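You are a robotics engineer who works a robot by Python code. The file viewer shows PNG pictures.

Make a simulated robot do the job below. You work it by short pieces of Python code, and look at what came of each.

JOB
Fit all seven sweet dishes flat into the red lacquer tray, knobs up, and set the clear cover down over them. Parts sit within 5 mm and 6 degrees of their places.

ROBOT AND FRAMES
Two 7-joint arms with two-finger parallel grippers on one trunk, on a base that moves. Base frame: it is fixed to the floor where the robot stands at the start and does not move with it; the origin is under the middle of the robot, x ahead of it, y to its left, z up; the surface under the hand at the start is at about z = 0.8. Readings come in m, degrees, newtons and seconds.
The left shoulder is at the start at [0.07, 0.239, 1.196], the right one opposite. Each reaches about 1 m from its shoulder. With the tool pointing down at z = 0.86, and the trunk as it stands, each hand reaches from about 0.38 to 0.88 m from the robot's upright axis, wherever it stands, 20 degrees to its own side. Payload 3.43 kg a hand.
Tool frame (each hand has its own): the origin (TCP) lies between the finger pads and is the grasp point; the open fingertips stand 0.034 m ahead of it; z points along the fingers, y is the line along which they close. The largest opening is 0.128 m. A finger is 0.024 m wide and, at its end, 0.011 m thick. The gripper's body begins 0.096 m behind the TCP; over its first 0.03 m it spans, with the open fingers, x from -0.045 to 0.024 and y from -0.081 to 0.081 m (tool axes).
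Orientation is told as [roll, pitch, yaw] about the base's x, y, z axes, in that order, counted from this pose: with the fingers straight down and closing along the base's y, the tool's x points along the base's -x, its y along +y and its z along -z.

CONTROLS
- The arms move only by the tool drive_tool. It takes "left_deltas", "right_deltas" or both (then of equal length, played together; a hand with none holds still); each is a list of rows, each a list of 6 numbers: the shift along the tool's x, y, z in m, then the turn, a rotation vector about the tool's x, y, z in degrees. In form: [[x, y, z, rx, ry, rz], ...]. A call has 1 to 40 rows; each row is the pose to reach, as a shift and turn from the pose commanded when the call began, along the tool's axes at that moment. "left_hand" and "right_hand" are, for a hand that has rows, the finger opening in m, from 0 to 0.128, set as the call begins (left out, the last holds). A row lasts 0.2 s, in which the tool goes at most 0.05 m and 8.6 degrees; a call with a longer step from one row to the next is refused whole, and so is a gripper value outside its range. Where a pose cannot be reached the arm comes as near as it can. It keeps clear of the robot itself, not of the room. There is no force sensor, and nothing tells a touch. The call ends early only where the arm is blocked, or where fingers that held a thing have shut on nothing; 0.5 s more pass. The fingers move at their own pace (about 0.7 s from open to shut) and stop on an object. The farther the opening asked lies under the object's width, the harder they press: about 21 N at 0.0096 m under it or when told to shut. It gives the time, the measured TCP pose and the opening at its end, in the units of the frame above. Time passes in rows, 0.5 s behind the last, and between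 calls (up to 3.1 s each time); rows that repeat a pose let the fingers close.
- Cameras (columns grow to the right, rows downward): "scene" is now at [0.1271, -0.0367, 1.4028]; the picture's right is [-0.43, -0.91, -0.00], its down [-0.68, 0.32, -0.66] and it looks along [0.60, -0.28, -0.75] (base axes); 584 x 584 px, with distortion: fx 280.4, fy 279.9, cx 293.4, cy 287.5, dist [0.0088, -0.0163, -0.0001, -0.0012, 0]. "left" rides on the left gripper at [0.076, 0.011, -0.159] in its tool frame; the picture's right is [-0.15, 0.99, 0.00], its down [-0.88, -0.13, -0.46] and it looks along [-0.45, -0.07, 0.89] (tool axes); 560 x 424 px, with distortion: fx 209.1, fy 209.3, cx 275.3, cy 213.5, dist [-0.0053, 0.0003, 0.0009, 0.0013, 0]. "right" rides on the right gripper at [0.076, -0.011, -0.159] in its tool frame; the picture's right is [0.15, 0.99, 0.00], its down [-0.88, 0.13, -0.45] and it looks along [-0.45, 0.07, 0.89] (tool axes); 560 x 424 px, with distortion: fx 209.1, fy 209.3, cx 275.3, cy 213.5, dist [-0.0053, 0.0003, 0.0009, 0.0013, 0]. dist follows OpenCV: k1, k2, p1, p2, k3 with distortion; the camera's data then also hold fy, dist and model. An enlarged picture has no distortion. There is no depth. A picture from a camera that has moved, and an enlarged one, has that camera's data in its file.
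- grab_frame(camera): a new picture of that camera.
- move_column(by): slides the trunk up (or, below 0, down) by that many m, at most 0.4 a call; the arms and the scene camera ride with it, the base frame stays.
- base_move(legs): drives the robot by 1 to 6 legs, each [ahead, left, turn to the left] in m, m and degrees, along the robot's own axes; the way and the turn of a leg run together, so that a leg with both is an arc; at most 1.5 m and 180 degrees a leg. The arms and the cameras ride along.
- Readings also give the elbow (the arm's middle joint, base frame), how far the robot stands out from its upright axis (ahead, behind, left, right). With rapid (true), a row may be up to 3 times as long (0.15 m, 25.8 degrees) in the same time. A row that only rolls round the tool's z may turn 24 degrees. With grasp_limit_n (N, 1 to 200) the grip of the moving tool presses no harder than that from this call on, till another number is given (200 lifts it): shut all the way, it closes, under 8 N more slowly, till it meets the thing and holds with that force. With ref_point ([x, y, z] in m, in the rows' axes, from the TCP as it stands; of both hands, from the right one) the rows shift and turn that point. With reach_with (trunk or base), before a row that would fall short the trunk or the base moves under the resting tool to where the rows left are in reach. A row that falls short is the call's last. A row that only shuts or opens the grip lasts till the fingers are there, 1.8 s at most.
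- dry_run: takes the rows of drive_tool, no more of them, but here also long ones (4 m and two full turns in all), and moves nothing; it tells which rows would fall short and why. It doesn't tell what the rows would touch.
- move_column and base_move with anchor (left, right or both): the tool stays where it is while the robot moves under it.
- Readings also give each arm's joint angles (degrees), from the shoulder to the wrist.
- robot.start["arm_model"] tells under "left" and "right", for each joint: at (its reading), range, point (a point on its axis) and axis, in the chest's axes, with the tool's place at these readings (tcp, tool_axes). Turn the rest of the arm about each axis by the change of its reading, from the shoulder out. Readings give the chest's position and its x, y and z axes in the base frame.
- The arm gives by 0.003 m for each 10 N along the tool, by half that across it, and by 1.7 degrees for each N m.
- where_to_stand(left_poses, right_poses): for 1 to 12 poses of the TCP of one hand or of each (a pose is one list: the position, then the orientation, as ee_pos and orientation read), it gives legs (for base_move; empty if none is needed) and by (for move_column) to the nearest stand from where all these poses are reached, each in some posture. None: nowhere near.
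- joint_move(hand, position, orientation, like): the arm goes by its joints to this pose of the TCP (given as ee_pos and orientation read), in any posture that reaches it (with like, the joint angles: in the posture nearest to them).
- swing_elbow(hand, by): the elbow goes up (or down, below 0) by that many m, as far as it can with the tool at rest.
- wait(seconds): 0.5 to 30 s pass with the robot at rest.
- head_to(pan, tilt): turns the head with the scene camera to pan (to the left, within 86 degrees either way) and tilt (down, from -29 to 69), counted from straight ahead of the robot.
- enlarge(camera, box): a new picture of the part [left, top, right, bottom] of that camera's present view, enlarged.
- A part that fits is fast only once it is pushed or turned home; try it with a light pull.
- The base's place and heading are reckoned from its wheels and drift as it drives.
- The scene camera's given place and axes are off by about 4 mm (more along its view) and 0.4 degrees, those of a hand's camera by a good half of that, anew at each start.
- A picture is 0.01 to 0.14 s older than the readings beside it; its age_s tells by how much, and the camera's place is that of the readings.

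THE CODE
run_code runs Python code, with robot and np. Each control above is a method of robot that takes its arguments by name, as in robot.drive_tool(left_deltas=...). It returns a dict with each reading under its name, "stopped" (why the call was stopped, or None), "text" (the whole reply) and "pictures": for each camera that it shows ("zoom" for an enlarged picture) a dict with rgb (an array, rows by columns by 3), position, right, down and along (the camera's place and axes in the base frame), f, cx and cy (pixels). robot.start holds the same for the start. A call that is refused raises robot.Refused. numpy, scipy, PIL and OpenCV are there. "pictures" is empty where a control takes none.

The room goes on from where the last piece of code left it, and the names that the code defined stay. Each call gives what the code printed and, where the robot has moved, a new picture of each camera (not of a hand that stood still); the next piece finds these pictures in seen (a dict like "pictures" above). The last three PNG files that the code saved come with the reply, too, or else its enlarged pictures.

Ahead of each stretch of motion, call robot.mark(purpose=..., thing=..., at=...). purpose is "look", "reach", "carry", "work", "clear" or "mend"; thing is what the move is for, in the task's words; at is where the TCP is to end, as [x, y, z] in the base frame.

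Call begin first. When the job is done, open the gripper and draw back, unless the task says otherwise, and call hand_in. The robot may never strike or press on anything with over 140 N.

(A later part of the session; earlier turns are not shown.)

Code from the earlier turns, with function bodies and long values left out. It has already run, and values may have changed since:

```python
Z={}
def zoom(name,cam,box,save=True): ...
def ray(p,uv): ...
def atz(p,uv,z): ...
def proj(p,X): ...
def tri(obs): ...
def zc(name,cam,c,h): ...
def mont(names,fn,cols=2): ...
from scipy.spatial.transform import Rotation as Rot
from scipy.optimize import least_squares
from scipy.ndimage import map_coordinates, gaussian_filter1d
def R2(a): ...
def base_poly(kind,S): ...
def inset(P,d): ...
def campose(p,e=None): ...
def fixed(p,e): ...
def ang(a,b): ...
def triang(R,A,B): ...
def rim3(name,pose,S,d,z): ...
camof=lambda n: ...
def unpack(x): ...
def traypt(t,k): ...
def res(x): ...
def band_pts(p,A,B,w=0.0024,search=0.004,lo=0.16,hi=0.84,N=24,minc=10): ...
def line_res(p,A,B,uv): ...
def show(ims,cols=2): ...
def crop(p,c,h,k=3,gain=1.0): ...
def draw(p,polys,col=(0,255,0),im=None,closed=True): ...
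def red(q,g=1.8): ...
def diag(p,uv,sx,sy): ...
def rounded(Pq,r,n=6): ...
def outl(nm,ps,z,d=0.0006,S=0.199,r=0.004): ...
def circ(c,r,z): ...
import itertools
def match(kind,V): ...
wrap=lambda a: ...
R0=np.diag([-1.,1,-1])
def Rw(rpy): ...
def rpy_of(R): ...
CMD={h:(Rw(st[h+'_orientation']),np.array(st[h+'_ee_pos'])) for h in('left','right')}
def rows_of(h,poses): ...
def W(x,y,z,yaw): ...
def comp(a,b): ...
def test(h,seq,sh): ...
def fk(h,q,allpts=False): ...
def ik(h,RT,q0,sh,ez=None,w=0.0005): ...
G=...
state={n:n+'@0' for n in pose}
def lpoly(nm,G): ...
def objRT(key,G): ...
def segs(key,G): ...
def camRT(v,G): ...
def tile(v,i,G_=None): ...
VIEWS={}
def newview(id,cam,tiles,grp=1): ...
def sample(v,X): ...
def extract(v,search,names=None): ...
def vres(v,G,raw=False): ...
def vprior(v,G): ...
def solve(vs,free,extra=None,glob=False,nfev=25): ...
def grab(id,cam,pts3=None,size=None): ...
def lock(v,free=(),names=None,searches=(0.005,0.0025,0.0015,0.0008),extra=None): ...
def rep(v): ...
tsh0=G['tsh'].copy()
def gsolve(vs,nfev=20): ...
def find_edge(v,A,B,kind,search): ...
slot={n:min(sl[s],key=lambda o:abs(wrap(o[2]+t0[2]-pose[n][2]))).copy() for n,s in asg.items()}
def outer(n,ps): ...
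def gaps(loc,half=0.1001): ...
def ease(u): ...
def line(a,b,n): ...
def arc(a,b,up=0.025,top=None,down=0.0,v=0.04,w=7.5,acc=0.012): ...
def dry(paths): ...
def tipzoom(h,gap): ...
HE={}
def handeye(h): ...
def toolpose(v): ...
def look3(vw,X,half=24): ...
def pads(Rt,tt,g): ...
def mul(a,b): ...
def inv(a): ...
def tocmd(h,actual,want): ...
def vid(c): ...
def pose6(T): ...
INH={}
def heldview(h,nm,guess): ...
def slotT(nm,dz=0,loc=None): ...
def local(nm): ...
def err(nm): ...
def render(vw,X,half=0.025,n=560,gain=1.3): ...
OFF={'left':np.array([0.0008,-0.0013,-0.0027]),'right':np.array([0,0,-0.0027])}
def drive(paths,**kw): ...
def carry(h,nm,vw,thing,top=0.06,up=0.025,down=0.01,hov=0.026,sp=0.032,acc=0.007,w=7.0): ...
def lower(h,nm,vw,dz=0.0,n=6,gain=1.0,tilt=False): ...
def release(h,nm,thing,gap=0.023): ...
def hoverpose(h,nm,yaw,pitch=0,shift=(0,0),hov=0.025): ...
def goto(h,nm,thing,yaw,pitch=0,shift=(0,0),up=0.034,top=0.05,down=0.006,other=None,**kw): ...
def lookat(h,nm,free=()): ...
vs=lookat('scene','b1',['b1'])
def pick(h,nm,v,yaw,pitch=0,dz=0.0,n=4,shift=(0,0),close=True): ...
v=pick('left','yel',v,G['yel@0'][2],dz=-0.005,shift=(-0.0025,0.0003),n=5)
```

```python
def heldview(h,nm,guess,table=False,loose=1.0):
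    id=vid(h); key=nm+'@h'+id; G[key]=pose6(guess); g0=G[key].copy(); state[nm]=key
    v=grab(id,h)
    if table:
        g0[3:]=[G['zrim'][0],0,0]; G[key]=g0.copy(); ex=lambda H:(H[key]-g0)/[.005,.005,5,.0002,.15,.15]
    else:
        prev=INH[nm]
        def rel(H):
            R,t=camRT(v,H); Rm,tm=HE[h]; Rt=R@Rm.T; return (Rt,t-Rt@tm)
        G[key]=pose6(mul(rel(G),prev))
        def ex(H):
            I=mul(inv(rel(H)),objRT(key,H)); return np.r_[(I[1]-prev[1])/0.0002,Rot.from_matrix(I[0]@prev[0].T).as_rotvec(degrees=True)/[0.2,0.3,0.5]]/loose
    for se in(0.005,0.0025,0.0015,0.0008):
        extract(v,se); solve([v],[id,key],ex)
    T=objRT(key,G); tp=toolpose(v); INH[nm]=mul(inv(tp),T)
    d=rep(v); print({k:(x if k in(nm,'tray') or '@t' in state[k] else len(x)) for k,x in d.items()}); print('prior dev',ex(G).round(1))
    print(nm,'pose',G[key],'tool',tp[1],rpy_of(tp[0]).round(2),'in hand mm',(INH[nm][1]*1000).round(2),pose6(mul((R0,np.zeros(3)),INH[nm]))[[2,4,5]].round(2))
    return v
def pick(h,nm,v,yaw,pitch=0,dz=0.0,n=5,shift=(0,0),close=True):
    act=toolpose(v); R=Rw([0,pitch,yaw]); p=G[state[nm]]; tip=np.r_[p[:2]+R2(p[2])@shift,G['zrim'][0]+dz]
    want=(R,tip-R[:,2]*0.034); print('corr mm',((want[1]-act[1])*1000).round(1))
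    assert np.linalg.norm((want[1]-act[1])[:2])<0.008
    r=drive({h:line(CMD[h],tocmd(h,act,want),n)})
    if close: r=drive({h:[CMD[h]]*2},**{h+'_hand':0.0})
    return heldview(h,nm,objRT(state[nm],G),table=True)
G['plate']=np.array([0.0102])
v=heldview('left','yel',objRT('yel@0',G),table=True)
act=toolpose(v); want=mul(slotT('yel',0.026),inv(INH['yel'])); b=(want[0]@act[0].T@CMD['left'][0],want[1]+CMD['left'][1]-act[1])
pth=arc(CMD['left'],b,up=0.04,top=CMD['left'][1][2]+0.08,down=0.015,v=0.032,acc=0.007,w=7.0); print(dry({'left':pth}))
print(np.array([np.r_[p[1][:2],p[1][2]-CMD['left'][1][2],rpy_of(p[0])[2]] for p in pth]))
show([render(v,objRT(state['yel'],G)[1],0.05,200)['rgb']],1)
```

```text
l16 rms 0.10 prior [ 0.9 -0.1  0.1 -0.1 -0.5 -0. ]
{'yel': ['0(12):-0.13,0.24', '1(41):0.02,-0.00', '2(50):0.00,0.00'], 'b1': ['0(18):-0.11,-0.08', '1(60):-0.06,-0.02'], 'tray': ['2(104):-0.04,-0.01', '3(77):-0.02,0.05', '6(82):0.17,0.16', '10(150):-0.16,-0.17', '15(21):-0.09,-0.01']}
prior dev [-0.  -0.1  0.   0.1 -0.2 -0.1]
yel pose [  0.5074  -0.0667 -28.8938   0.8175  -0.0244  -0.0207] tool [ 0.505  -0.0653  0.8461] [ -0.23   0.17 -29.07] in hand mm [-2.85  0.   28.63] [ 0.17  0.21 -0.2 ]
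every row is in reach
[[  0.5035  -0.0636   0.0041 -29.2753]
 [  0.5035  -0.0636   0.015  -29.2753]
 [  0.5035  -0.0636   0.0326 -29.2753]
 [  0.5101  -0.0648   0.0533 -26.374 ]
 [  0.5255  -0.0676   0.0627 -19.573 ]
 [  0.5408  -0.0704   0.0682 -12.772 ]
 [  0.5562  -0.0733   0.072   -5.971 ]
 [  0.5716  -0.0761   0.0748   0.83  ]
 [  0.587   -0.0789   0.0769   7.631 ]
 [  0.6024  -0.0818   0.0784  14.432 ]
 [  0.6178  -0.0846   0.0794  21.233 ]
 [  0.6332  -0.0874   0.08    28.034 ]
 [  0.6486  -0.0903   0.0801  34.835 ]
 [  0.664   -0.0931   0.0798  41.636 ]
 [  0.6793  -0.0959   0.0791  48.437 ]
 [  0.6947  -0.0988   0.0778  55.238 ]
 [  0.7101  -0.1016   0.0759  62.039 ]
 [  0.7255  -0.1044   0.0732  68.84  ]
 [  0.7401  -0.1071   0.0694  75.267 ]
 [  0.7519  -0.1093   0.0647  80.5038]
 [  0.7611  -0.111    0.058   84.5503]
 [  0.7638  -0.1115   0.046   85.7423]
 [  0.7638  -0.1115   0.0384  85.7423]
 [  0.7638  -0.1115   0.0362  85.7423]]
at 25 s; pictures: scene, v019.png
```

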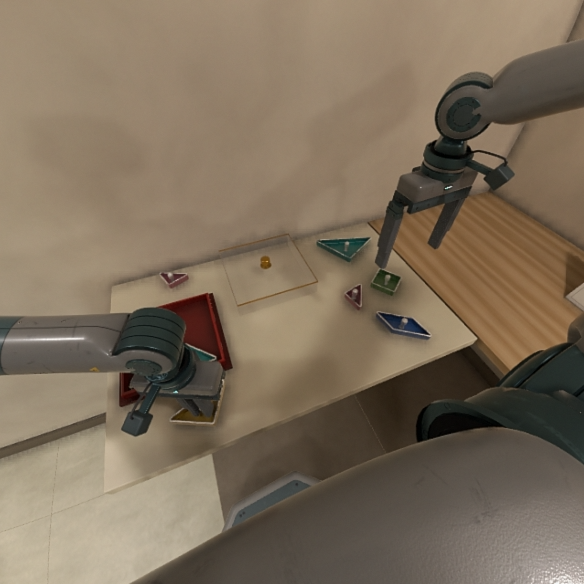

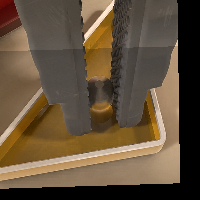

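```python
v=carry('left','yel',v,'yellow sweet dish',top=0.068,up=0.035,down=0.012)
show([render(v,objRT(state['yel'],G)[1],0.12,700)['rgb']],1)
```

```text
left n 24 cmd [ 0.7638 -0.1115  0.8851] [-0.28  0.12 85.74] read [0.7638, -0.111, 0.8858] [-0.3, 0.3, 85.6] gap 0.0129 q [80.8, 13.9, -86.9, 86.0, -99.3, 89.7, -22.6]
stopped: None t 30.0 chest [0.1383, -0.1114, 1.194]
l17 rms 0.24 prior [-1.6 -1.4  1.4 -0.1  0.4 -0.1]
{'yel': ['0(12):-0.17,0.22', '1(30):0.02,-0.01', '2(50):-0.00,-0.01'], 'b1': ['0(22):-0.01,-0.01', '1(77):-0.47,-0.34', '2(77):0.41,0.48'], 'pk1': 3, 'tray': ['0(128):-0.07,-0.02', '3(84):-0.06,0.06', '5(32):-0.02,-0.00', '7(13):0.13,0.31', '9(49):-0.02,0.01', '11(60):0.57,0.65']}
prior dev [-0.4  0.1 -0.1  0.1 -0.3 -0. ]
yel pose [ 0.7633 -0.1095 85.7863  0.8549 -0.1185  0.0251] tool [ 0.763  -0.1122  0.8835] [-0.17  0.42 85.59] in hand mm [-2.93  0.01 28.6 ] [ 0.2   0.19 -0.3 ]
err [-2.33  0.72 -0.34] act-cmd [-0.8 -0.8 -1.6]
at 30 s; pictures: scene, left, v020.png
```

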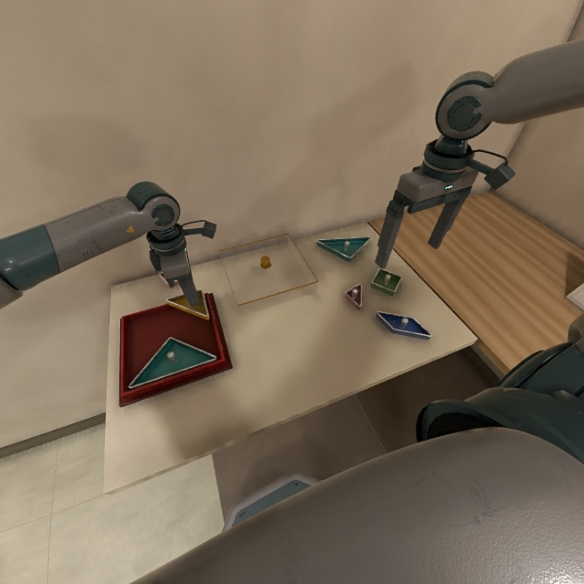

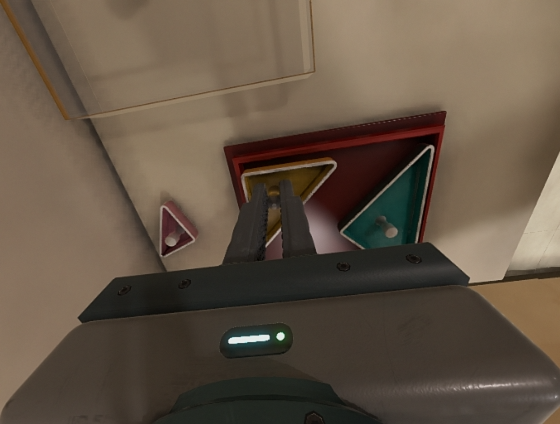

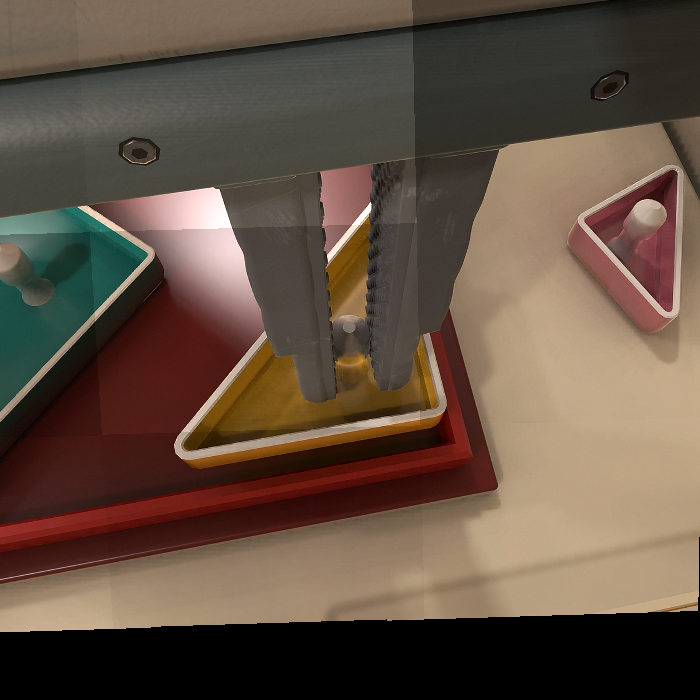

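```python
vs=grab(vid('s'),'scene'); lock(vs); print(rep(vs))
def gsolve2(ids,nfev=15):
    vs_=[]
    for i in ids:
        w=dict(VIEWS[i]); w['obs']=[o for o in w['obs'] if '@h' not in w['state'][o[0]] and o[3]>=14]; vs_.append(w)
    ks=sorted({w['state'][o[0]] for w in vs_ for o in w['obs']}); K0={k:G[k].copy() for k in ks}
    s=solve(vs_,['d','tsh','plate']+ks+ids,lambda H:np.r_[(H['tsh']-tsh0)/0.001,(H['plate']-0.01)/0.002,np.concatenate([(H[k]-K0[k])/([.0001,.0001,.02] if k=='tray' else [.003,.003,3]) for k in ks])],False,nfev)
    print('cost',s.cost,len(s.fun),'d',G['d']*1000,'tsh',G['tsh']*1000,'plate',G['plate']*1000)
gsolve2(['s0','l0','r0','s1','l1','r1','l2','l4','l11','l12','l13','l16','l17',vs['id']])
print('b1',err('b1'))
v=heldview('left','yel',slotT('yel',0.026)); print(err('yel'))
vs['state']['yel']=state['yel']; print(rep(vs))
show([render(vs,objRT('tray',G)[1],0.14,gain=1.1)['rgb']],1)
```

```text
s18 rms 0.17 prior [-0.3  0.  -0.1  0.1  0.  -0.1]
{'yel': ['0(26):-0.44,-0.63', '1(75):0.55,0.39', '2(44):0.10,0.10'], 'b1': ['0(77):-0.11,-0.11', '1(113):-0.14,-0.23', '2(77):0.32,0.31'], 'b2': ['0(74):-0.03,-0.03', '1(84):0.00,-0.05', '2(41):-0.09,-0.19'], 'pk2': ['0(30):-0.01,-0.00', '1(43):0.10,-0.05', '2(29):-0.01,0.05'], 'pk1': ['2(25):0.06,0.01'], 'blu': ['0(51):-0.06,-0.09', '1(30):0.05,-0.01', '2(51):-0.07,-0.07', '3(31):-0.03,-0.06'], 'grn': ['0(31):0.05,-0.01', '1(32):0.17,0.02', '2(32):0.08,0.06', '3(32):0.26,0.12'], 'tray': ['0(125):-0.04,-0.05', '1(51):0.06,0.03', '2(128):0.03,0.03', '3(125):0.00,-0.09', '6(136):0.11,0.12', '10(150):-0.05,-0.04', '15(79):0.26,0.11']}
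cost 87.88139241700901 651 d [2.159] tsh [101.7751   8.6455 107.4471   6.2737 118.2067 -10.6045 116.801  -20.1207] plate [9.9342]
b1 [ 0.37 -0.15 -0.07]
l19 rms 0.13 prior [-1.4 -1.4  1.2  0.1  0.7 -0.1]
{'yel': ['0(12):-0.13,0.23', '1(30):0.01,0.00', '2(50):0.02,-0.00'], 'b1': ['0(22):0.01,0.02', '1(77):-0.04,0.05', '2(77):-0.02,0.04'], 'pk1': 3, 'tray': ['0(128):-0.01,0.06', '3(84):-0.09,0.02', '5(31):0.01,0.02', '9(50):0.01,0.04', '11(8):0.64,0.01']}
prior dev [ 0.1  0.1 -0.1  0.1 -0.3  0. ]
yel pose [ 0.7633 -0.1095 85.7694  0.8547 -0.0069  0.0315] tool [ 0.7631 -0.1122  0.8833] [-0.14  0.4  85.59] in hand mm [-2.92  0.03 28.58] [ 0.18  0.17 -0.39]
[-2.28  0.74 -0.36]
s18 rms 0.16 prior [ 0.1  0.1 -0.4  0.1  0.1 -0.1]
{'yel': ['0(26):-0.42,-0.68', '1(75):0.60,0.37', '2(44):0.10,0.08'], 'b1': ['0(77):-0.03,-0.04', '1(113):0.03,-0.08', '2(77):0.03,-0.00'], 'b2': ['0(74):-0.03,-0.04', '1(84):-0.03,-0.10', '2(41):-0.03,-0.14'], 'pk2': ['0(30):0.00,0.01', '1(43):0.10,-0.04', '2(29):-0.00,0.06'], 'pk1': ['2(25):0.04,-0.01'], 'blu': ['0(51):-0.04,-0.07', '1(30):0.05,-0.02', '2(51):-0.08,-0.08', '3(31):-0.02,-0.04'], 'grn': ['0(31):0.04,-0.02', '1(32):0.17,0.04', '2(32):0.07,0.07', '3(32):0.25,0.12'], 'tray': ['0(125):-0.02,-0.01', '1(51):0.04,0.00', '2(128):0.01,0.02', '3(125):0.01,-0.07', '6(136):-0.02,0.01', '10(150):-0.04,0.00', '15(79):0.22,0.08']}
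at 30 s; pictures: v021.png
```

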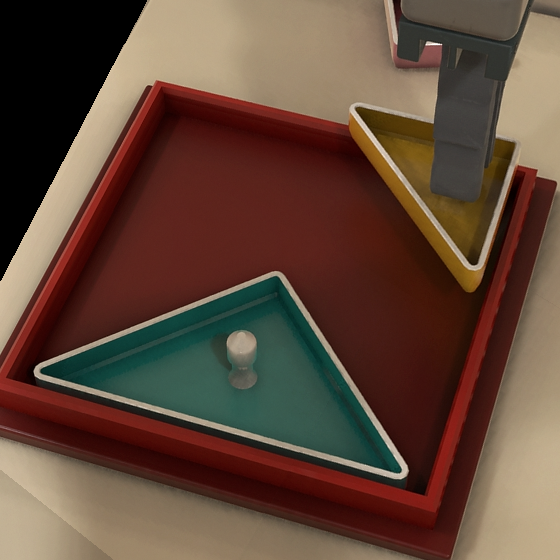

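```python
def heldview(h,nm,guess,table=False,loose=1.0,free=()):
    id=vid(h); key=nm+'@h'+id; G[key]=pose6(guess); g0=G[key].copy(); state[nm]=key
    v=grab(id,h)
    if table:
        g0[3:]=[G['zrim'][0],0,0]; G[key]=g0.copy(); ex=lambda H:(H[key]-g0)/[.005,.005,5,.0002,.15,.15]
    else:
        prev=INH[nm]
        def rel(H):
            R,t=camRT(v,H); Rm,tm=HE[h]; Rt=R@Rm.T; return (Rt,t-Rt@tm)
        G[key]=pose6(mul(rel(G),prev))
        def ex(H):
            I=mul(inv(rel(H)),objRT(key,H)); return np.r_[(I[1]-prev[1])/0.0003,Rot.from_matrix(I[0]@prev[0].T).as_rotvec(degrees=True)/[0.2,0.3,0.5]]/loose
    for se in(0.005,0.0025,0.0015,0.0008):
        extract(v,se); v['obs']=[o for o in v['obs'] if o[3]>=13]; solve([v],[id,key],ex)
    vv=[v]
    if not table:
        w=grab(vid('s'),'scene'); vv.append(w)
        fr=[k for k in state.values() if '@t' in k]; K0={k:G[k].copy() for k in fr}
        for se in(0.002,0.001):
            extract(w,se); w['obs']=[o for o in w['obs'] if o[3]>=15]
            solve(vv,[id,w['id'],key]+fr,lambda H:np.concatenate([ex(H)]+[(H[k]-K0[k])/[.0002,.0002,.2] for k in fr]))
    T=objRT(key,G); tp=toolpose(v); INH[nm]=mul(inv(tp),T); v['scene']=vv[-1]
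    for w in vv:
        d=rep(w); print({k:(x if k in(nm,'tray') else len(x)) for k,x in d.items()})
    print('prior dev',ex(G).round(1),{n:err(n).tolist() for n in state if '@t' in state[n]})
    print(nm,'pose',G[key],'tool',tp[1],rpy_of(tp[0]).round(2),'in hand mm',(INH[nm][1]*1000).round(2),pose6(mul((R0,np.zeros(3)),INH[nm]))[[2,4,5]].round(2))
    return v
v=heldview('left','yel',slotT('yel',0.026)); e=err('yel'); print(e)
assert abs(e[0]+2.3)<0.8 and abs(e[1]-0.7)<0.8
v=lower('left','yel',v,dz=-0.0003)
def showheld(v,nm,half=0.09): show([render(v,objRT(state[nm],G)[1],half)['rgb'],render(v['scene'],objRT('tray',G)[1],0.14,gain=1.1)['rgb']],2)
showheld(v,'yel')
```

```text
l20 rms 0.02 prior [-1.6 -1.5  1.1  0.3  0.4  0.1]
{'yel': ['1(30):-0.01,-0.01', '2(50):-0.05,-0.01'], 'b1': 3, 'pk1': 2, 'tray': ['0(128):0.01,0.02', '3(84):-0.05,-0.01', '5(32):-0.01,-0.00', '9(50):-0.00,0.02']}
s21 rms 0.07 prior [ 0.   0.1 -0.4  0.   0.1 -0.1]
{'yel': ['0(25):0.02,-0.04', '1(75):0.09,0.07', '2(44):0.08,0.15'], 'b1': 3, 'b2': 3, 'pk2': 3, 'pk1': 1, 'blu': 4, 'grn': 4, 'tray': ['0(127):-0.04,-0.00', '1(45):0.12,-0.03', '2(128):0.01,0.03', '3(127):0.01,-0.07', '6(136):-0.02,0.02', '10(150):-0.03,-0.01', '15(80):0.21,0.08']}
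prior dev [-0.2  0.7  1.1  0.   0.8 -0.1] {'b1': [0.36, -0.18, -0.06]}
yel pose [ 0.7631 -0.1094 85.8531  0.8544 -0.2229  0.0072] tool [ 0.763  -0.1122  0.8833] [-0.17  0.36 85.62] in hand mm [-2.96  0.24 28.91] [ 0.24  0.16 -0.14]
[-2.55  0.81 -0.27]
left n 6 cmd [ 0.7663 -0.1124  0.8577] [-0.28  0.12 86.02] read [0.7671, -0.1118, 0.8589] [-0.2, 0.1, 86.1] gap 0.0129 q [78.9, 13.4, -88.0, 84.1, -101.0, 87.9, -23.2]
stopped: None t 31.6 chest [0.1383, -0.1115, 1.194]
l22 rms 0.02 prior [-0.9 -1.7  1.3 -0.2  0.4 -0.3]
{'yel': ['1(30):-0.00,-0.02', '2(50):-0.03,0.01'], 'b1': 2, 'pk1': 2, 'tray': ['0(76):0.02,-0.01', '1(19):0.01,0.03', '3(76):-0.05,-0.01', '5(26):-0.01,-0.04', '9(46):-0.01,-0.01']}
s23 rms 0.08 prior [ 0.1  0.1 -0.4  0.1  0.1 -0.1]
{'yel': ['0(28):0.15,-0.00', '1(75):0.13,0.08', '2(50):0.04,0.12'], 'b1': 3, 'b2': 3, 'pk2': 3, 'blu': 4, 'grn': 4, 'tray': ['0(120):-0.03,0.01', '1(58):0.15,-0.08', '2(128):0.01,0.03', '3(128):0.03,-0.07', '6(136):-0.04,0.00', '10(150):-0.03,-0.01', '15(79):0.23,0.09']}
prior dev [-0.2  0.1  0.4  0.5  0.2  0. ] {'b1': [0.35, -0.19, -0.06]}
yel pose [ 0.7665 -0.1103 86.3301  0.8278 -0.2591 -0.0274] tool [ 0.7665 -0.1131  0.8569] [-0.11  0.33 86.1 ] in hand mm [-3.01  0.28 29.03] [ 0.23  0.07 -0.07]
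err [0.92 0.17 0.2 ] dz 0.47 act-cmd [ 0.3 -0.7 -0.9]
at 32 s; pictures: scene, left, v022.png
```

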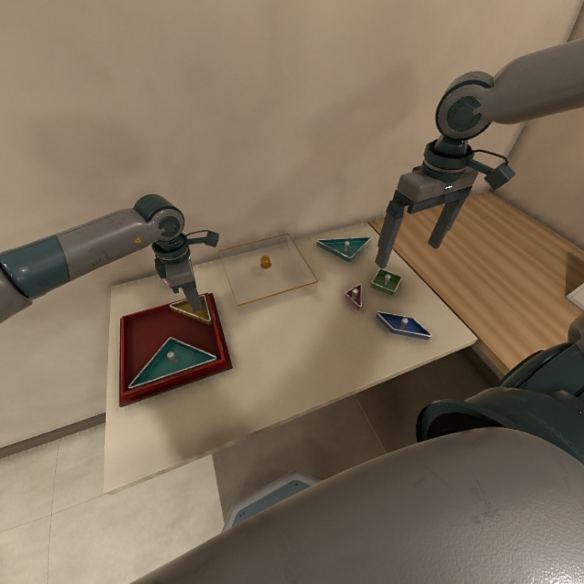

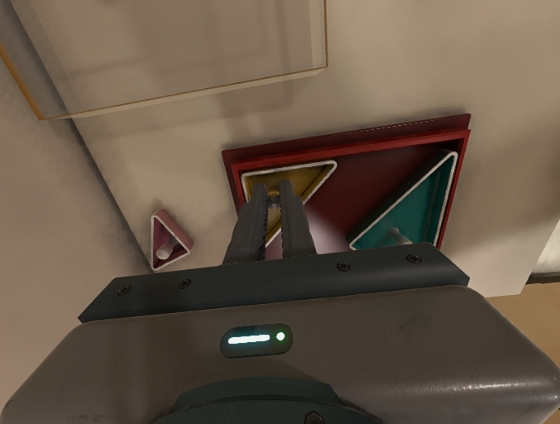

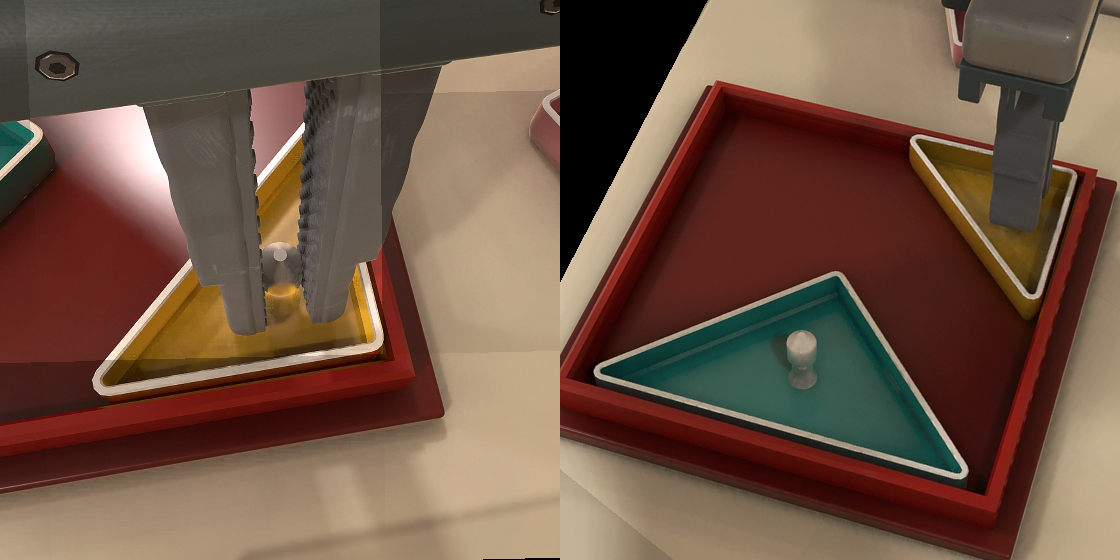

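```python
Fa=fixed(Z['s_w'],G['s0']); Fb=fixed(Z['l_w'],G['l0']); nw=np.r_[R2(-3.87)@[1,0],0]
def wl(ua,ub):
    da=ray(Fa,ua)[0]; db=ray(Fb,ub)[0]; A=np.array([[da@nw,-db@nw],[da[2],-db[2]]]); dd=Fb['position']-Fa['position']
    t=np.linalg.solve(A,[dd@nw,dd[2]]); X=Fa['position']+da*t[0]; return X@nw,X[2]
print('foot',wl((568,206),(0,216)),'top front',wl((566,175),(0,230)),'wall',wl((566,170),(0,235)))
print('pk1',G['pk1@0'][:2]@nw[:2],'b2',G['b2@0'][:2]@nw[:2],'cover',np.array([0.812,-0.323])@nw[:2],'table edge',np.array([0.962,0.0164])@nw[:2])
b=hoverpose('left','pk1',-4,-5); print(b[0][:,2],b[1])
pth=arc(CMD['left'],b,up=0.03,top=CMD['left'][1][2]+0.045,down=0.006,v=0.04,acc=0.009); print(dry({'left':pth}))
body=np.array([[x,y,z] for x in(-.045,.024) for y in(-.081,.081) for z in(-.096,-.15)]+[[.115,y,-.17] for y in(-.01,.035)])
print([(round(float(rpy_of(R)[2])),round(float(((body@R.T+t)@nw).max()),3),round(float((t-R[:,2]*0.236)@nw+0.06),3)) for R,t in pth])
```

```text
foot (np.float64(0.9540948967671867), np.float64(0.0027006501773947367)) top front (np.float64(0.9504015322336881), np.float64(0.09191484422180829)) wall (np.float64(0.960936361305057), np.float64(0.08788123499034617))
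pk1 0.9080141350126109 b2 0.8457973558500703 cover 0.831948646011694 table edge 0.9586995206346021
[ 0.085  -0.0094 -0.9963] [ 0.9013 -0.0683  0.8786]
every row is in reach
[(86, 0.853, 0.831), (86, 0.853, 0.831), (84, 0.858, 0.834), (78, 0.87, 0.842), (70, 0.884, 0.851), (63, 0.896, 0.86), (55, 0.907, 0.87), (48, 0.916, 0.879), (40, 0.923, 0.888), (33, 0.929, 0.897), (26, 0.934, 0.906), (18, 0.937, 0.916), (11, 0.939, 0.925), (5, 0.94, 0.932), (0, 0.94, 0.938), (-3, 0.94, 0.942), (-4, 0.941, 0.944), (-4, 0.941, 0.944)]
at 32 s; pictures: scene
```

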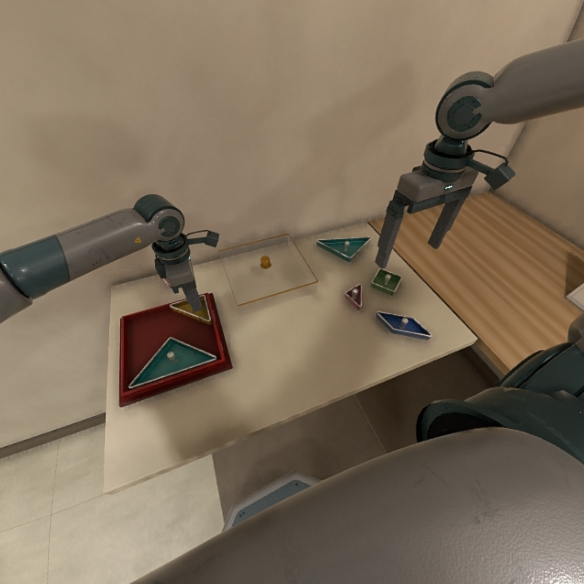

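```python
release('left','yel','yellow sweet dish',gap=0.022)
goto('left','pk1','small pink sweet dish (far)',-4,pitch=-5,up=0.03,top=0.045)
v=lookat('left','pk1')
show([render(v,objRT(state['pk1'],G)[1],0.06)['rgb']],1)
```

```text
left n 1 cmd [ 0.7663 -0.1124  0.8577] [-0.28  0.12 86.02] read [0.767, -0.1137, 0.8577] [-0.2, 0.0, 86.1] gap 0.0221 q [78.8, 13.3, -88.1, 83.9, -101.0, 87.8, -23.3]
stopped: None t 32.1 chest [0.1383, -0.1115, 1.194]
left n 18 cmd [ 0.9013 -0.0683  0.8786] [-0.2 -4.9 -4. ] read [0.9027, -0.0692, 0.8784] [-0.4, -4.7, -3.9] gap 0.0221 q [83.6, 8.8, -90.3, 56.4, -97.7, 81.6, -135.8]
stopped: None t 36.2 chest [0.1398, -0.111, 1.194]
l24 rms 0.30 prior [-1.2 -0.9  1.2 -0.1 -0.   0.3]
['0(30):0.11,0.13', '1(21):0.08,0.03', '2(8):1.23,0.85'] {'yel': 3, 'pk1': 3, 'tray': 5}
tip-knob mm [-0.9 -0.3 25. ] [-0.29 -4.65 -3.95] act-cmd [ 0.4 -1.6 -2.3]
at 36 s; pictures: scene, left, v023.png
```

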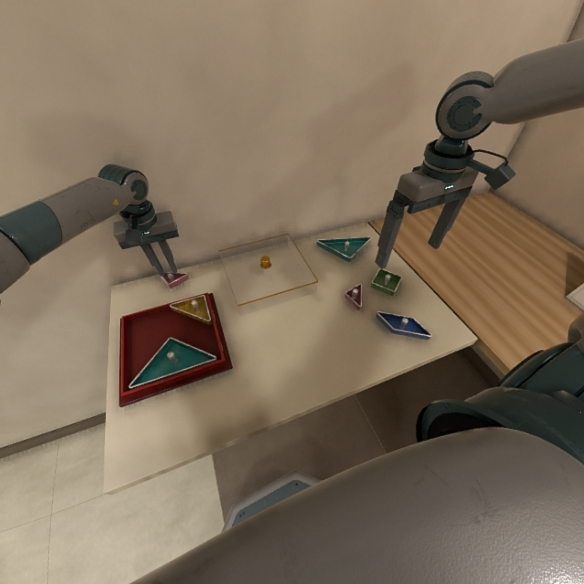

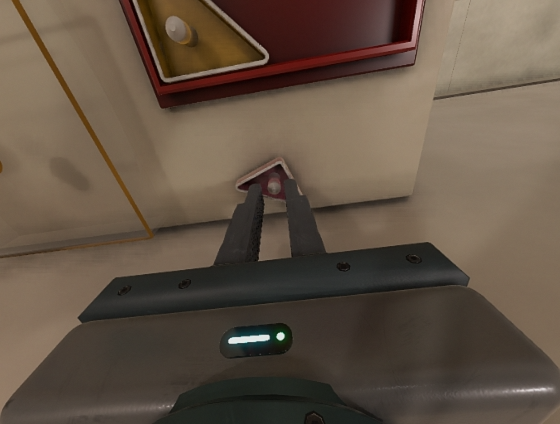

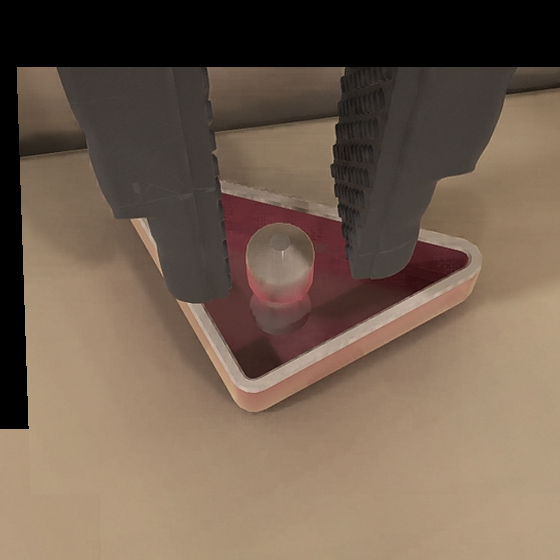

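```python
v=pick('left','pk1',v,-4,pitch=-5,dz=0.0003,close=False); print(((toolpose(v)[1]-CMD['left'][1])*1000).round(1))
vs=grab(vid('s'),'scene'); lock(vs)
show([render(v,objRT(state['pk1'],G)[1],0.045)['rgb'],look3(vs,objRT(state['pk1'],G)[1],22)['rgb']],2)
```

```text
corr mm [  0.7   0.1 -24.7]
left n 5 cmd [ 0.9021 -0.0682  0.8539] [ 0.09 -5.25 -4.05] read [0.9036, -0.0686, 0.8542] [-0.1, -5.3, -4.0] gap 0.0221 q [82.0, 8.4, -91.2, 55.7, -99.1, 79.5, -135.7]
stopped: None t 37.5 chest [0.1398, -0.1109, 1.194]
l25 rms 0.07 prior [-1.2 -0.7  1.4  0.3  0.5 -0.6]
{'yel': 3, 'pk1': ['0(21):0.00,-0.00', '1(16):-0.00,0.00'], 'tray': ['0(27):-0.00,0.04', '1(118):-0.26,-0.04', '4(32):0.04,0.05', '8(42):-0.01,0.01', '10(20):-0.10,0.00']}
prior dev [-0.1 -0.1 -0.  -0.   0.  -0. ] {'yel': [0.92, 0.17, 0.2], 'b1': [0.35, -0.19, -0.06]}
pk1 pose [  0.9049  -0.0704 -72.8551   0.8174   0.0005  -0.001 ] tool [ 0.9021 -0.0708  0.8524] [ 0.12 -5.17 -4.03] in hand mm [ 0.42  0.46 35.05] [-68.83  -0.12   5.17]
[ 0.1 -2.6 -1.5]
at 37 s; pictures: scene, left, v024.png
```

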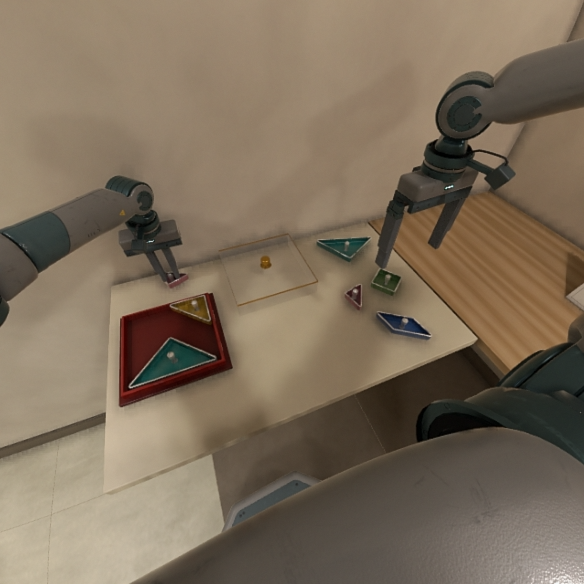

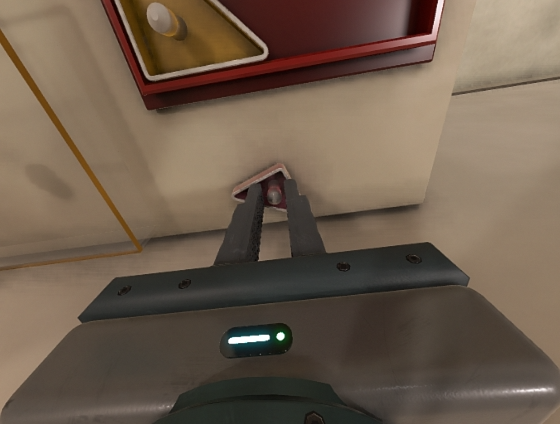

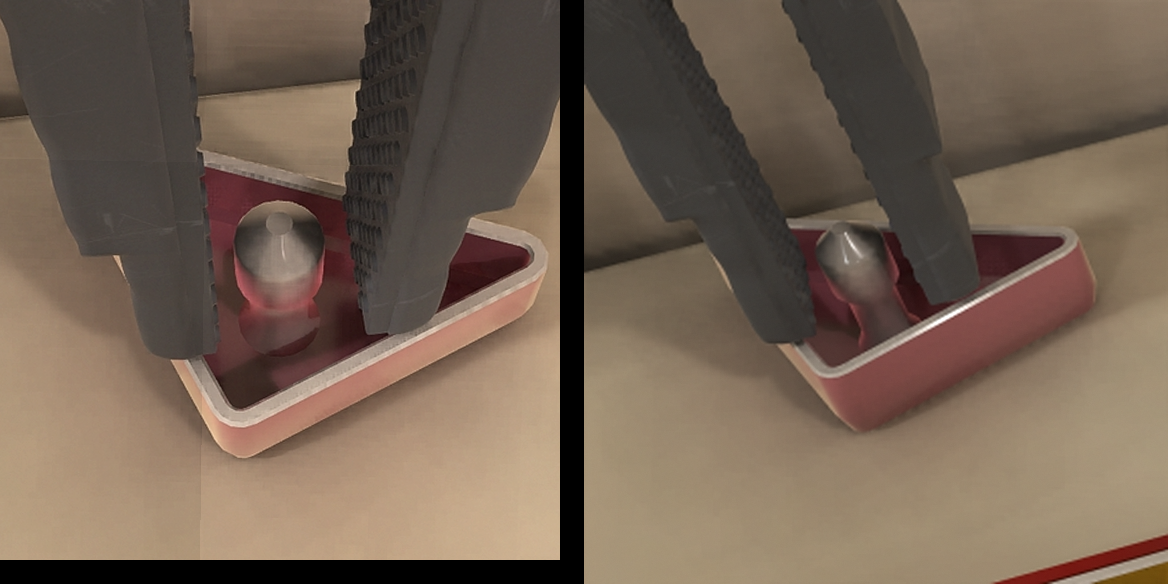

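```python
r=drive({'left':[CMD['left']]*2},left_hand=0.0)
v=heldview('left','pk1',objRT(state['pk1'],G),table=True); qa=look3(v,objRT(state['pk1'],G)[1],48)
assert 0.0115<r['left_finger_gap']<0.0145
robot.mark(purpose='carry',thing='small pink sweet dish (far)',at=[0.727,-0.037,0.864])
r=drive({'left':line(CMD['left'],(CMD['left'][0],CMD['left'][1]+[0,0,0.010]),3)})
v=heldview('left','pk1',objRT(state['pk1'],G),loose=3)
show([qa['rgb'],look3(v,objRT(state['pk1'],G)[1],48)['rgb'],look3(v['scene'],objRT(state['pk1'],G)[1],22)['rgb']],3)
```

```text
left n 2 cmd [ 0.9021 -0.0682  0.8539] [ 0.09 -5.25 -4.05] read [0.9031, -0.069, 0.8549] [-0.1, -5.2, -4.0] gap 0.013 q [82.0, 8.4, -91.2, 55.7, -99.0, 79.6, -135.8]
stopped: None t 38.2 chest [0.1396, -0.111, 1.194]
l27 rms 0.07 prior [-1.8 -0.2  1.4  0.3  0.6 -1. ]
{'yel': 3, 'pk1': ['0(30):-0.00,0.00', '1(14):0.00,-0.00'], 'tray': ['0(27):0.00,0.01', '1(117):-0.26,-0.04', '4(32):0.05,0.05', '8(43):0.00,-0.02', '10(20):-0.09,0.01']}
prior dev [-0.  -0.   0.3 -0.  -0.   0. ] {'yel': [0.92, 0.17, 0.2], 'b1': [0.35, -0.19, -0.06]}
pk1 pose [  0.9046  -0.0705 -71.5793   0.8174  -0.001    0.0011] tool [ 0.9022 -0.0702  0.8525] [ 0.19 -5.01 -4.05] in hand mm [ 0.61 -0.27 35.15] [-67.55  -0.19   5.02]
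left n 3 cmd [ 0.9021 -0.0682  0.8639] [ 0.09 -5.25 -4.05] read [0.9032, -0.0684, 0.8639] [0.0, -5.2, -4.0] gap 0.013 q [82.6, 8.6, -91.0, 56.3, -98.7, 80.3, -135.5]
stopped: None t 39.2 chest [0.1397, -0.111, 1.194]
l28 rms 0.02 prior [-1.3 -1.4  0.4 -0.1  0.2 -0.2]
{'yel': 3, 'pk1': ['0(28):-0.01,0.01'], 'tray': ['0(28):-0.01,-0.01', '1(120):-0.02,0.00', '4(33):0.04,0.01', '8(44):-0.00,-0.02', '10(22):-0.03,-0.05']}
s29 rms 0.08 prior [ 0.1  0.3 -0.4 -0.   0.1 -0.1]
{'yel': 3, 'b1': 3, 'b2': 3, 'pk2': 3, 'pk1': ['0(21):0.03,-0.06'], 'blu': 4, 'grn': 4, 'tray': ['0(121):-0.03,0.02', '1(59):0.07,-0.05', '2(128):-0.01,0.01', '3(127):0.02,-0.04', '6(136):-0.06,0.03', '10(150):-0.04,-0.01', '15(94):0.24,0.17']}
prior dev [ 0.1 -0.  -0.3  0.3 -0.1  0. ] {'yel': [1.2, 0.28, 0.29], 'b1': [0.35, -0.17, -0.04]}
pk1 pose [  0.9047  -0.0694 -71.5002   0.8263  -0.2367  -0.2034] tool [ 0.9022 -0.069   0.861 ] [ 0.14 -5.17 -3.94] in hand mm [ 0.66 -0.3  34.86] [-67.58  -0.37   4.95]
at 39 s; pictures: scene, left, v025.png
```

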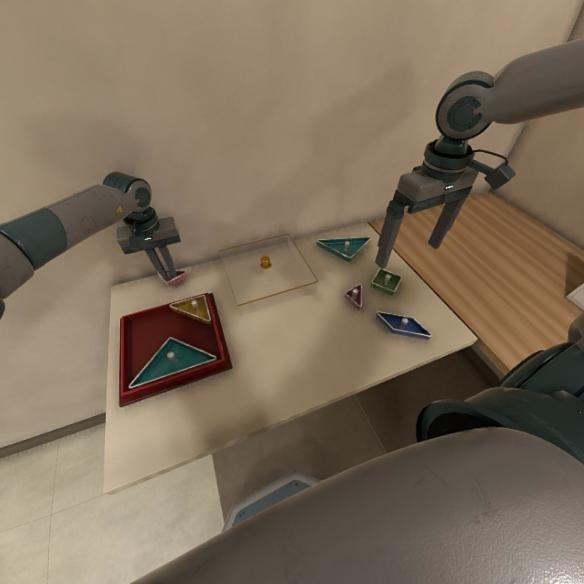

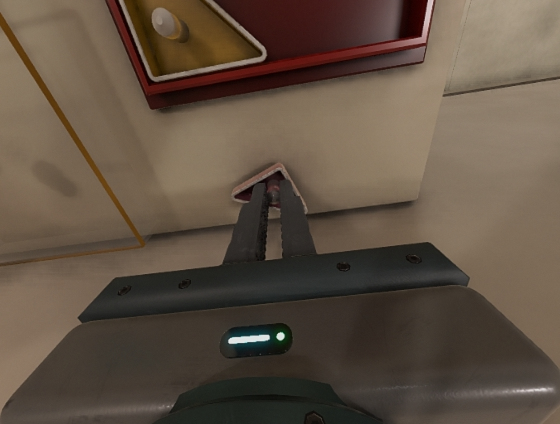

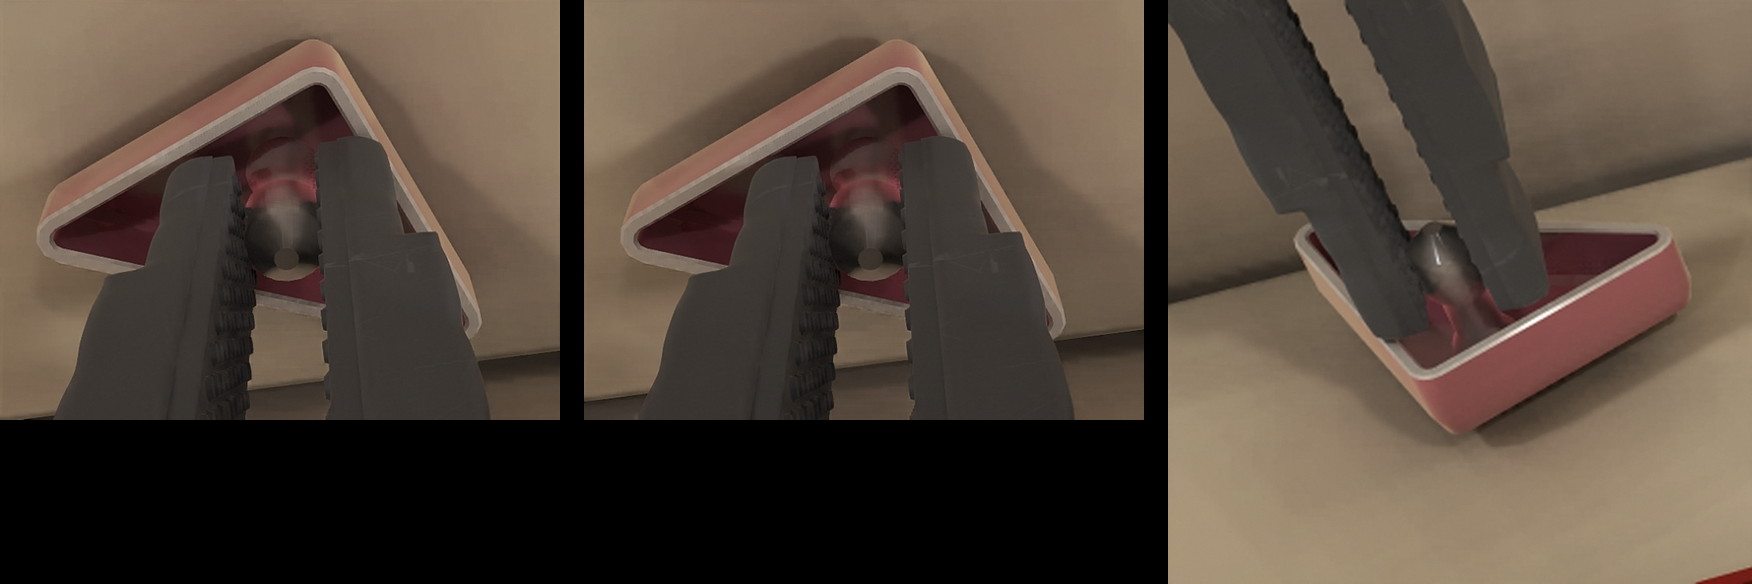

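```python
def find_edge(v,A,B,kind,search):
    L=np.linalg.norm(B-A); u=(B-A)/L; n=np.array([u[1],-u[0],0]); n/=np.linalg.norm(n)
    mg=0.009 if kind=='band' else 0.006
    fs=np.arange(mg,L-mg,0.0015 if L>0.08 else 0.001); ds=0.00005; w=0.003 if kind=='band' else 0.0012
    s=np.arange(-search-w,search+w+ds/2,ds); k=int(round(w/ds))
    X=A+fs[:,None,None]*u+s[None,:,None]*n
    rgb,ok=sample(v,X); out=[]; idx=np.arange(k,len(s)-k)
    for f,c in zip(fs[ok],rgb[ok]):
        if kind=='band':
            pr=1.6*c.min(1)-0.5*c.max(1); g=gaussian_filter1d(pr,2.5,order=1); sm=gaussian_filter1d(pr,4)
            lo=np.minimum(np.minimum(sm[idx-16],sm[idx+16]),sm[idx])
            sc=lo-np.maximum(np.minimum(sm[idx-40],sm[idx-50]),np.minimum(np.minimum(sm[idx+36],sm[idx+42]),sm[idx+50]))
            sc=np.where(sm[idx-58]<0.75*lo,sc,-1)
            i=idx[np.argmax(sc)]
            if sc.max()<6 or c[i].min()<0.62*c[i].max() or sm[i]<65: continue
            i1=i-50+np.argmax(g[i-50:i-9]); j=min(i1+86,len(g)); i2=i+10+np.argmin(g[i+10:max(j,i+12)]); wd=s[i2]-s[i1]
            if 0.0023<wd<0.0042: out.append((f,(s[i1]+s[i2])/2,wd))
        else:
            if kind=='in': pr=c[:,0]
            elif kind=='ow': pr=-(c[:,0]-c[:,1])
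            else: pr=c[:,1]
            g=gaussian_filter1d(pr,2.5,order=1)
            pk=idx[(g[idx]>=g[idx-1])&(g[idx]>g[idx+1])&(g[idx]>0.5*g[idx].max())]
            if not len(pk): continue
            i=pk[np.argmax(g[pk])]
            if kind=='in' and pk[-1]>i+12: i=pk[-1]
            a,b=c[i-k+4],c[i+k-4]
            if pr[i+14]-pr[i-14]<8: continue
            if kind=='in' and not(b[0]>1.5*b[1] and c[i-10,0]>1.3*c[i-10,1]): continue
            if kind=='ow' and not(a[0]>1.5*a[1] and b[0]>1.2*b[1]): continue
            if kind=='pl' and not(a[0]>1.2*a[1] and b[1]>70 and b[0]<1.4*b[1] and b[2]<0.9*b[1]): continue
            out.append((f,s[i],0))
    if len(out)<7: return None
    o=np.array(out); I,J=np.triu_indices(len(o),3)
    m=(o[J,1]-o[I,1])/(o[J,0]-o[I,0]); inl=np.abs(o[None,:,1]-o[I,1][:,None]-m[:,None]*(o[None,:,0]-o[I,0][:,None]))<0.00016
    best=inl[np.argmax(inl.sum(1))]
    if best.sum()<9 or best.sum()<0.3*len(o): return None
    o=o[best]; c=np.polyfit(o[:,0],o[:,1],1); ff=o[:,0].mean()+np.array([-1,1])*o[:,0].std()*1.3
    X=A+ff[:,None]*u+np.polyval(c,ff)[:,None]*n; R,t=camRT(v,G)
    return (X-t)@R,len(o),np.median(o[:,2])
slot0={n:s_.copy() for n,s_ in slot.items()}
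D8=np.array([R2(a)[:,0] for a in range(0,360,45)])
def replan(todo):
    fixedp={n:local(n) for n in slot if n not in todo}; sh_={n:outer(n,np.r_[0,0,slot0[n][2]]) for n in todo}; Of={n:outer(n,p) for n,p in fixedp.items()}
    def f(x):
        O=dict(Of); O.update({n:sh_[n]+slot0[n][:2]+x[2*i:2*i+2]/1000 for i,n in enumerate(todo)}); g=[]
        for n in O: g+=list(0.1001-np.r_[O[n].max(0),-O[n].min(0)])
        for n,m in itertools.combinations(O,2): g.append(((O[m]@D8.T).min(0)-(O[n]@D8.T).max(0)).max())
        return np.r_[np.exp(-np.array(g)*1000),x*0.01]
    x=least_squares(f,np.zeros(2*len(todo))).x
    for i,n in enumerate(todo): slot[n][:2]=slot0[n][:2]+x[2*i:2*i+2]/1000
    print('shifts',dict(zip(todo,x.reshape(-1,2).round(2).tolist()))); print(gaps({**fixedp,**{n:slot[n] for n in todo}}))
v=heldview('left','pk1',objRT(state['pk1'],G),loose=1.5)
replan(['pk1','pk2','grn','blu','b2'])
v=carry('left','pk1',v,'small pink sweet dish (far)',top=0.052,up=0.02,down=0.012,sp=0.028)
showheld(v,'pk1')
```

```text
l30 rms 0.03 prior [-1.1 -1.2  0.3 -0.3  0.6  0. ]
{'yel': 3, 'pk1': ['0(45):-0.01,0.03', '1(14):0.02,0.05'], 'tray': ['0(28):-0.01,-0.04', '1(120):0.01,-0.02', '4(33):0.04,-0.01', '8(44):0.01,-0.03', '10(22):-0.04,-0.05']}
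s31 rms 0.08 prior [ 0.1  0.1 -0.3  0.1  0.1 -0.1]
{'yel': 3, 'b1': 3, 'b2': 3, 'pk2': 3, 'pk1': ['0(31):0.02,-0.01', '2(15):0.20,0.07'], 'blu': 4, 'grn': 4, 'tray': ['0(120):-0.01,0.03', '1(55):-0.01,0.01', '2(128):-0.00,0.02', '3(128):-0.00,-0.07', '6(136):-0.04,0.03', '10(150):-0.04,-0.01', '15(101):0.23,0.14']}
prior dev [ 0.3  0.7 -0.2  0.  -0.3 -0. ] {'yel': [1.26, 0.32, 0.34], 'b1': [0.38, -0.17, -0.04]}
pk1 pose [  0.9046  -0.069  -71.4706   0.8263  -0.2821  -0.3179] tool [ 0.9022 -0.0689  0.8609] [ 0.11 -5.13 -3.9 ] in hand mm [ 0.8   0.03 34.75] [-67.58  -0.37   4.8 ]
shifts {'pk1': [0.2, 0.65], 'pk2': [0.62, -0.15], 'grn': [0.59, 0.08], 'blu': [0.15, 0.24], 'b2': [-0.25, 0.39]}
{'b1-near': 1.75, 'yel-far': 0.02, 'yel-right': 1.39, 'pk2-right': 1.28, 'blu-far': 1.27, 'b2-left': 1.04, 'b1-pk2': 1.48, 'b1-grn': 1.27, 'b1-b2': 1.21, 'yel-grn': 1.64, 'yel-blu': 1.7, 'pk1-grn': 1.44, 'pk1-blu': 1.27, 'pk1-b2': 1.44, 'pk2-grn': 1.45, 'blu-b2': 1.7}
left n 13 cmd [ 0.7274 -0.0371  0.891 ] [ 0.35 -4.91 18.52] read [0.7277, -0.0363, 0.8916] [0.2, -5.0, 18.5] gap 0.013 q [83.8, 24.7, -91.7, 102.7, -101.6, 87.8, -83.0]
stopped: None t 42.2 chest [0.1394, -0.1105, 1.194]
l32 rms 0.14 prior [-0.6  0.2  1.1 -0.  -0.9  0.1]
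{'yel': 3, 'b1': 3, 'pk1': ['0(45):0.02,0.02', '1(13):0.06,0.11', '2(13):0.01,0.08'], 'tray': ['0(127):0.01,-0.00', '1(66):-0.04,-0.01', '2(128):-0.01,0.06', '3(111):0.02,0.01', '4(131):0.00,-0.01', '6(32):-0.12,-0.83', '7(101):-0.04,-0.05', '8(138):-0.01,-0.06', '10(150):0.03,0.09', '11(90):0.02,0.01']}
s33 rms 0.11 prior [ 0.1  0.1 -0.3  0.   0.2  0. ]
{'yel': 3, 'b1': 3, 'b2': 3, 'pk2': 3, 'pk1': ['0(45):0.04,0.04', '2(36):0.01,0.06'], 'blu': 4, 'grn': 4, 'tray': ['0(122):-0.02,0.02', '1(66):0.64,-0.11', '2(128):-0.01,0.07', '3(128):-0.04,-0.04', '6(126):0.01,0.00', '10(150):-0.02,-0.05', '15(103):0.16,0.16']}
prior dev [ 0.2  0.6 -0.2  0.1 -0.8  0.1] {'yel': [1.19, 0.31, 0.33], 'b1': [0.35, -0.14, -0.07]}
pk1 pose [  0.7298  -0.0376 -49.1076   0.8545   0.1196  -0.3516] tool [ 0.7279 -0.0387  0.8892] [ 0.4  -4.94 18.49] in hand mm [ 0.85  0.22 34.69] [-67.63  -0.4    4.57]
err [ 0.32 -0.65 -0.24] act-cmd [ 0.5 -1.6 -1.8]
at 42 s; pictures: scene, left, v026.png
```

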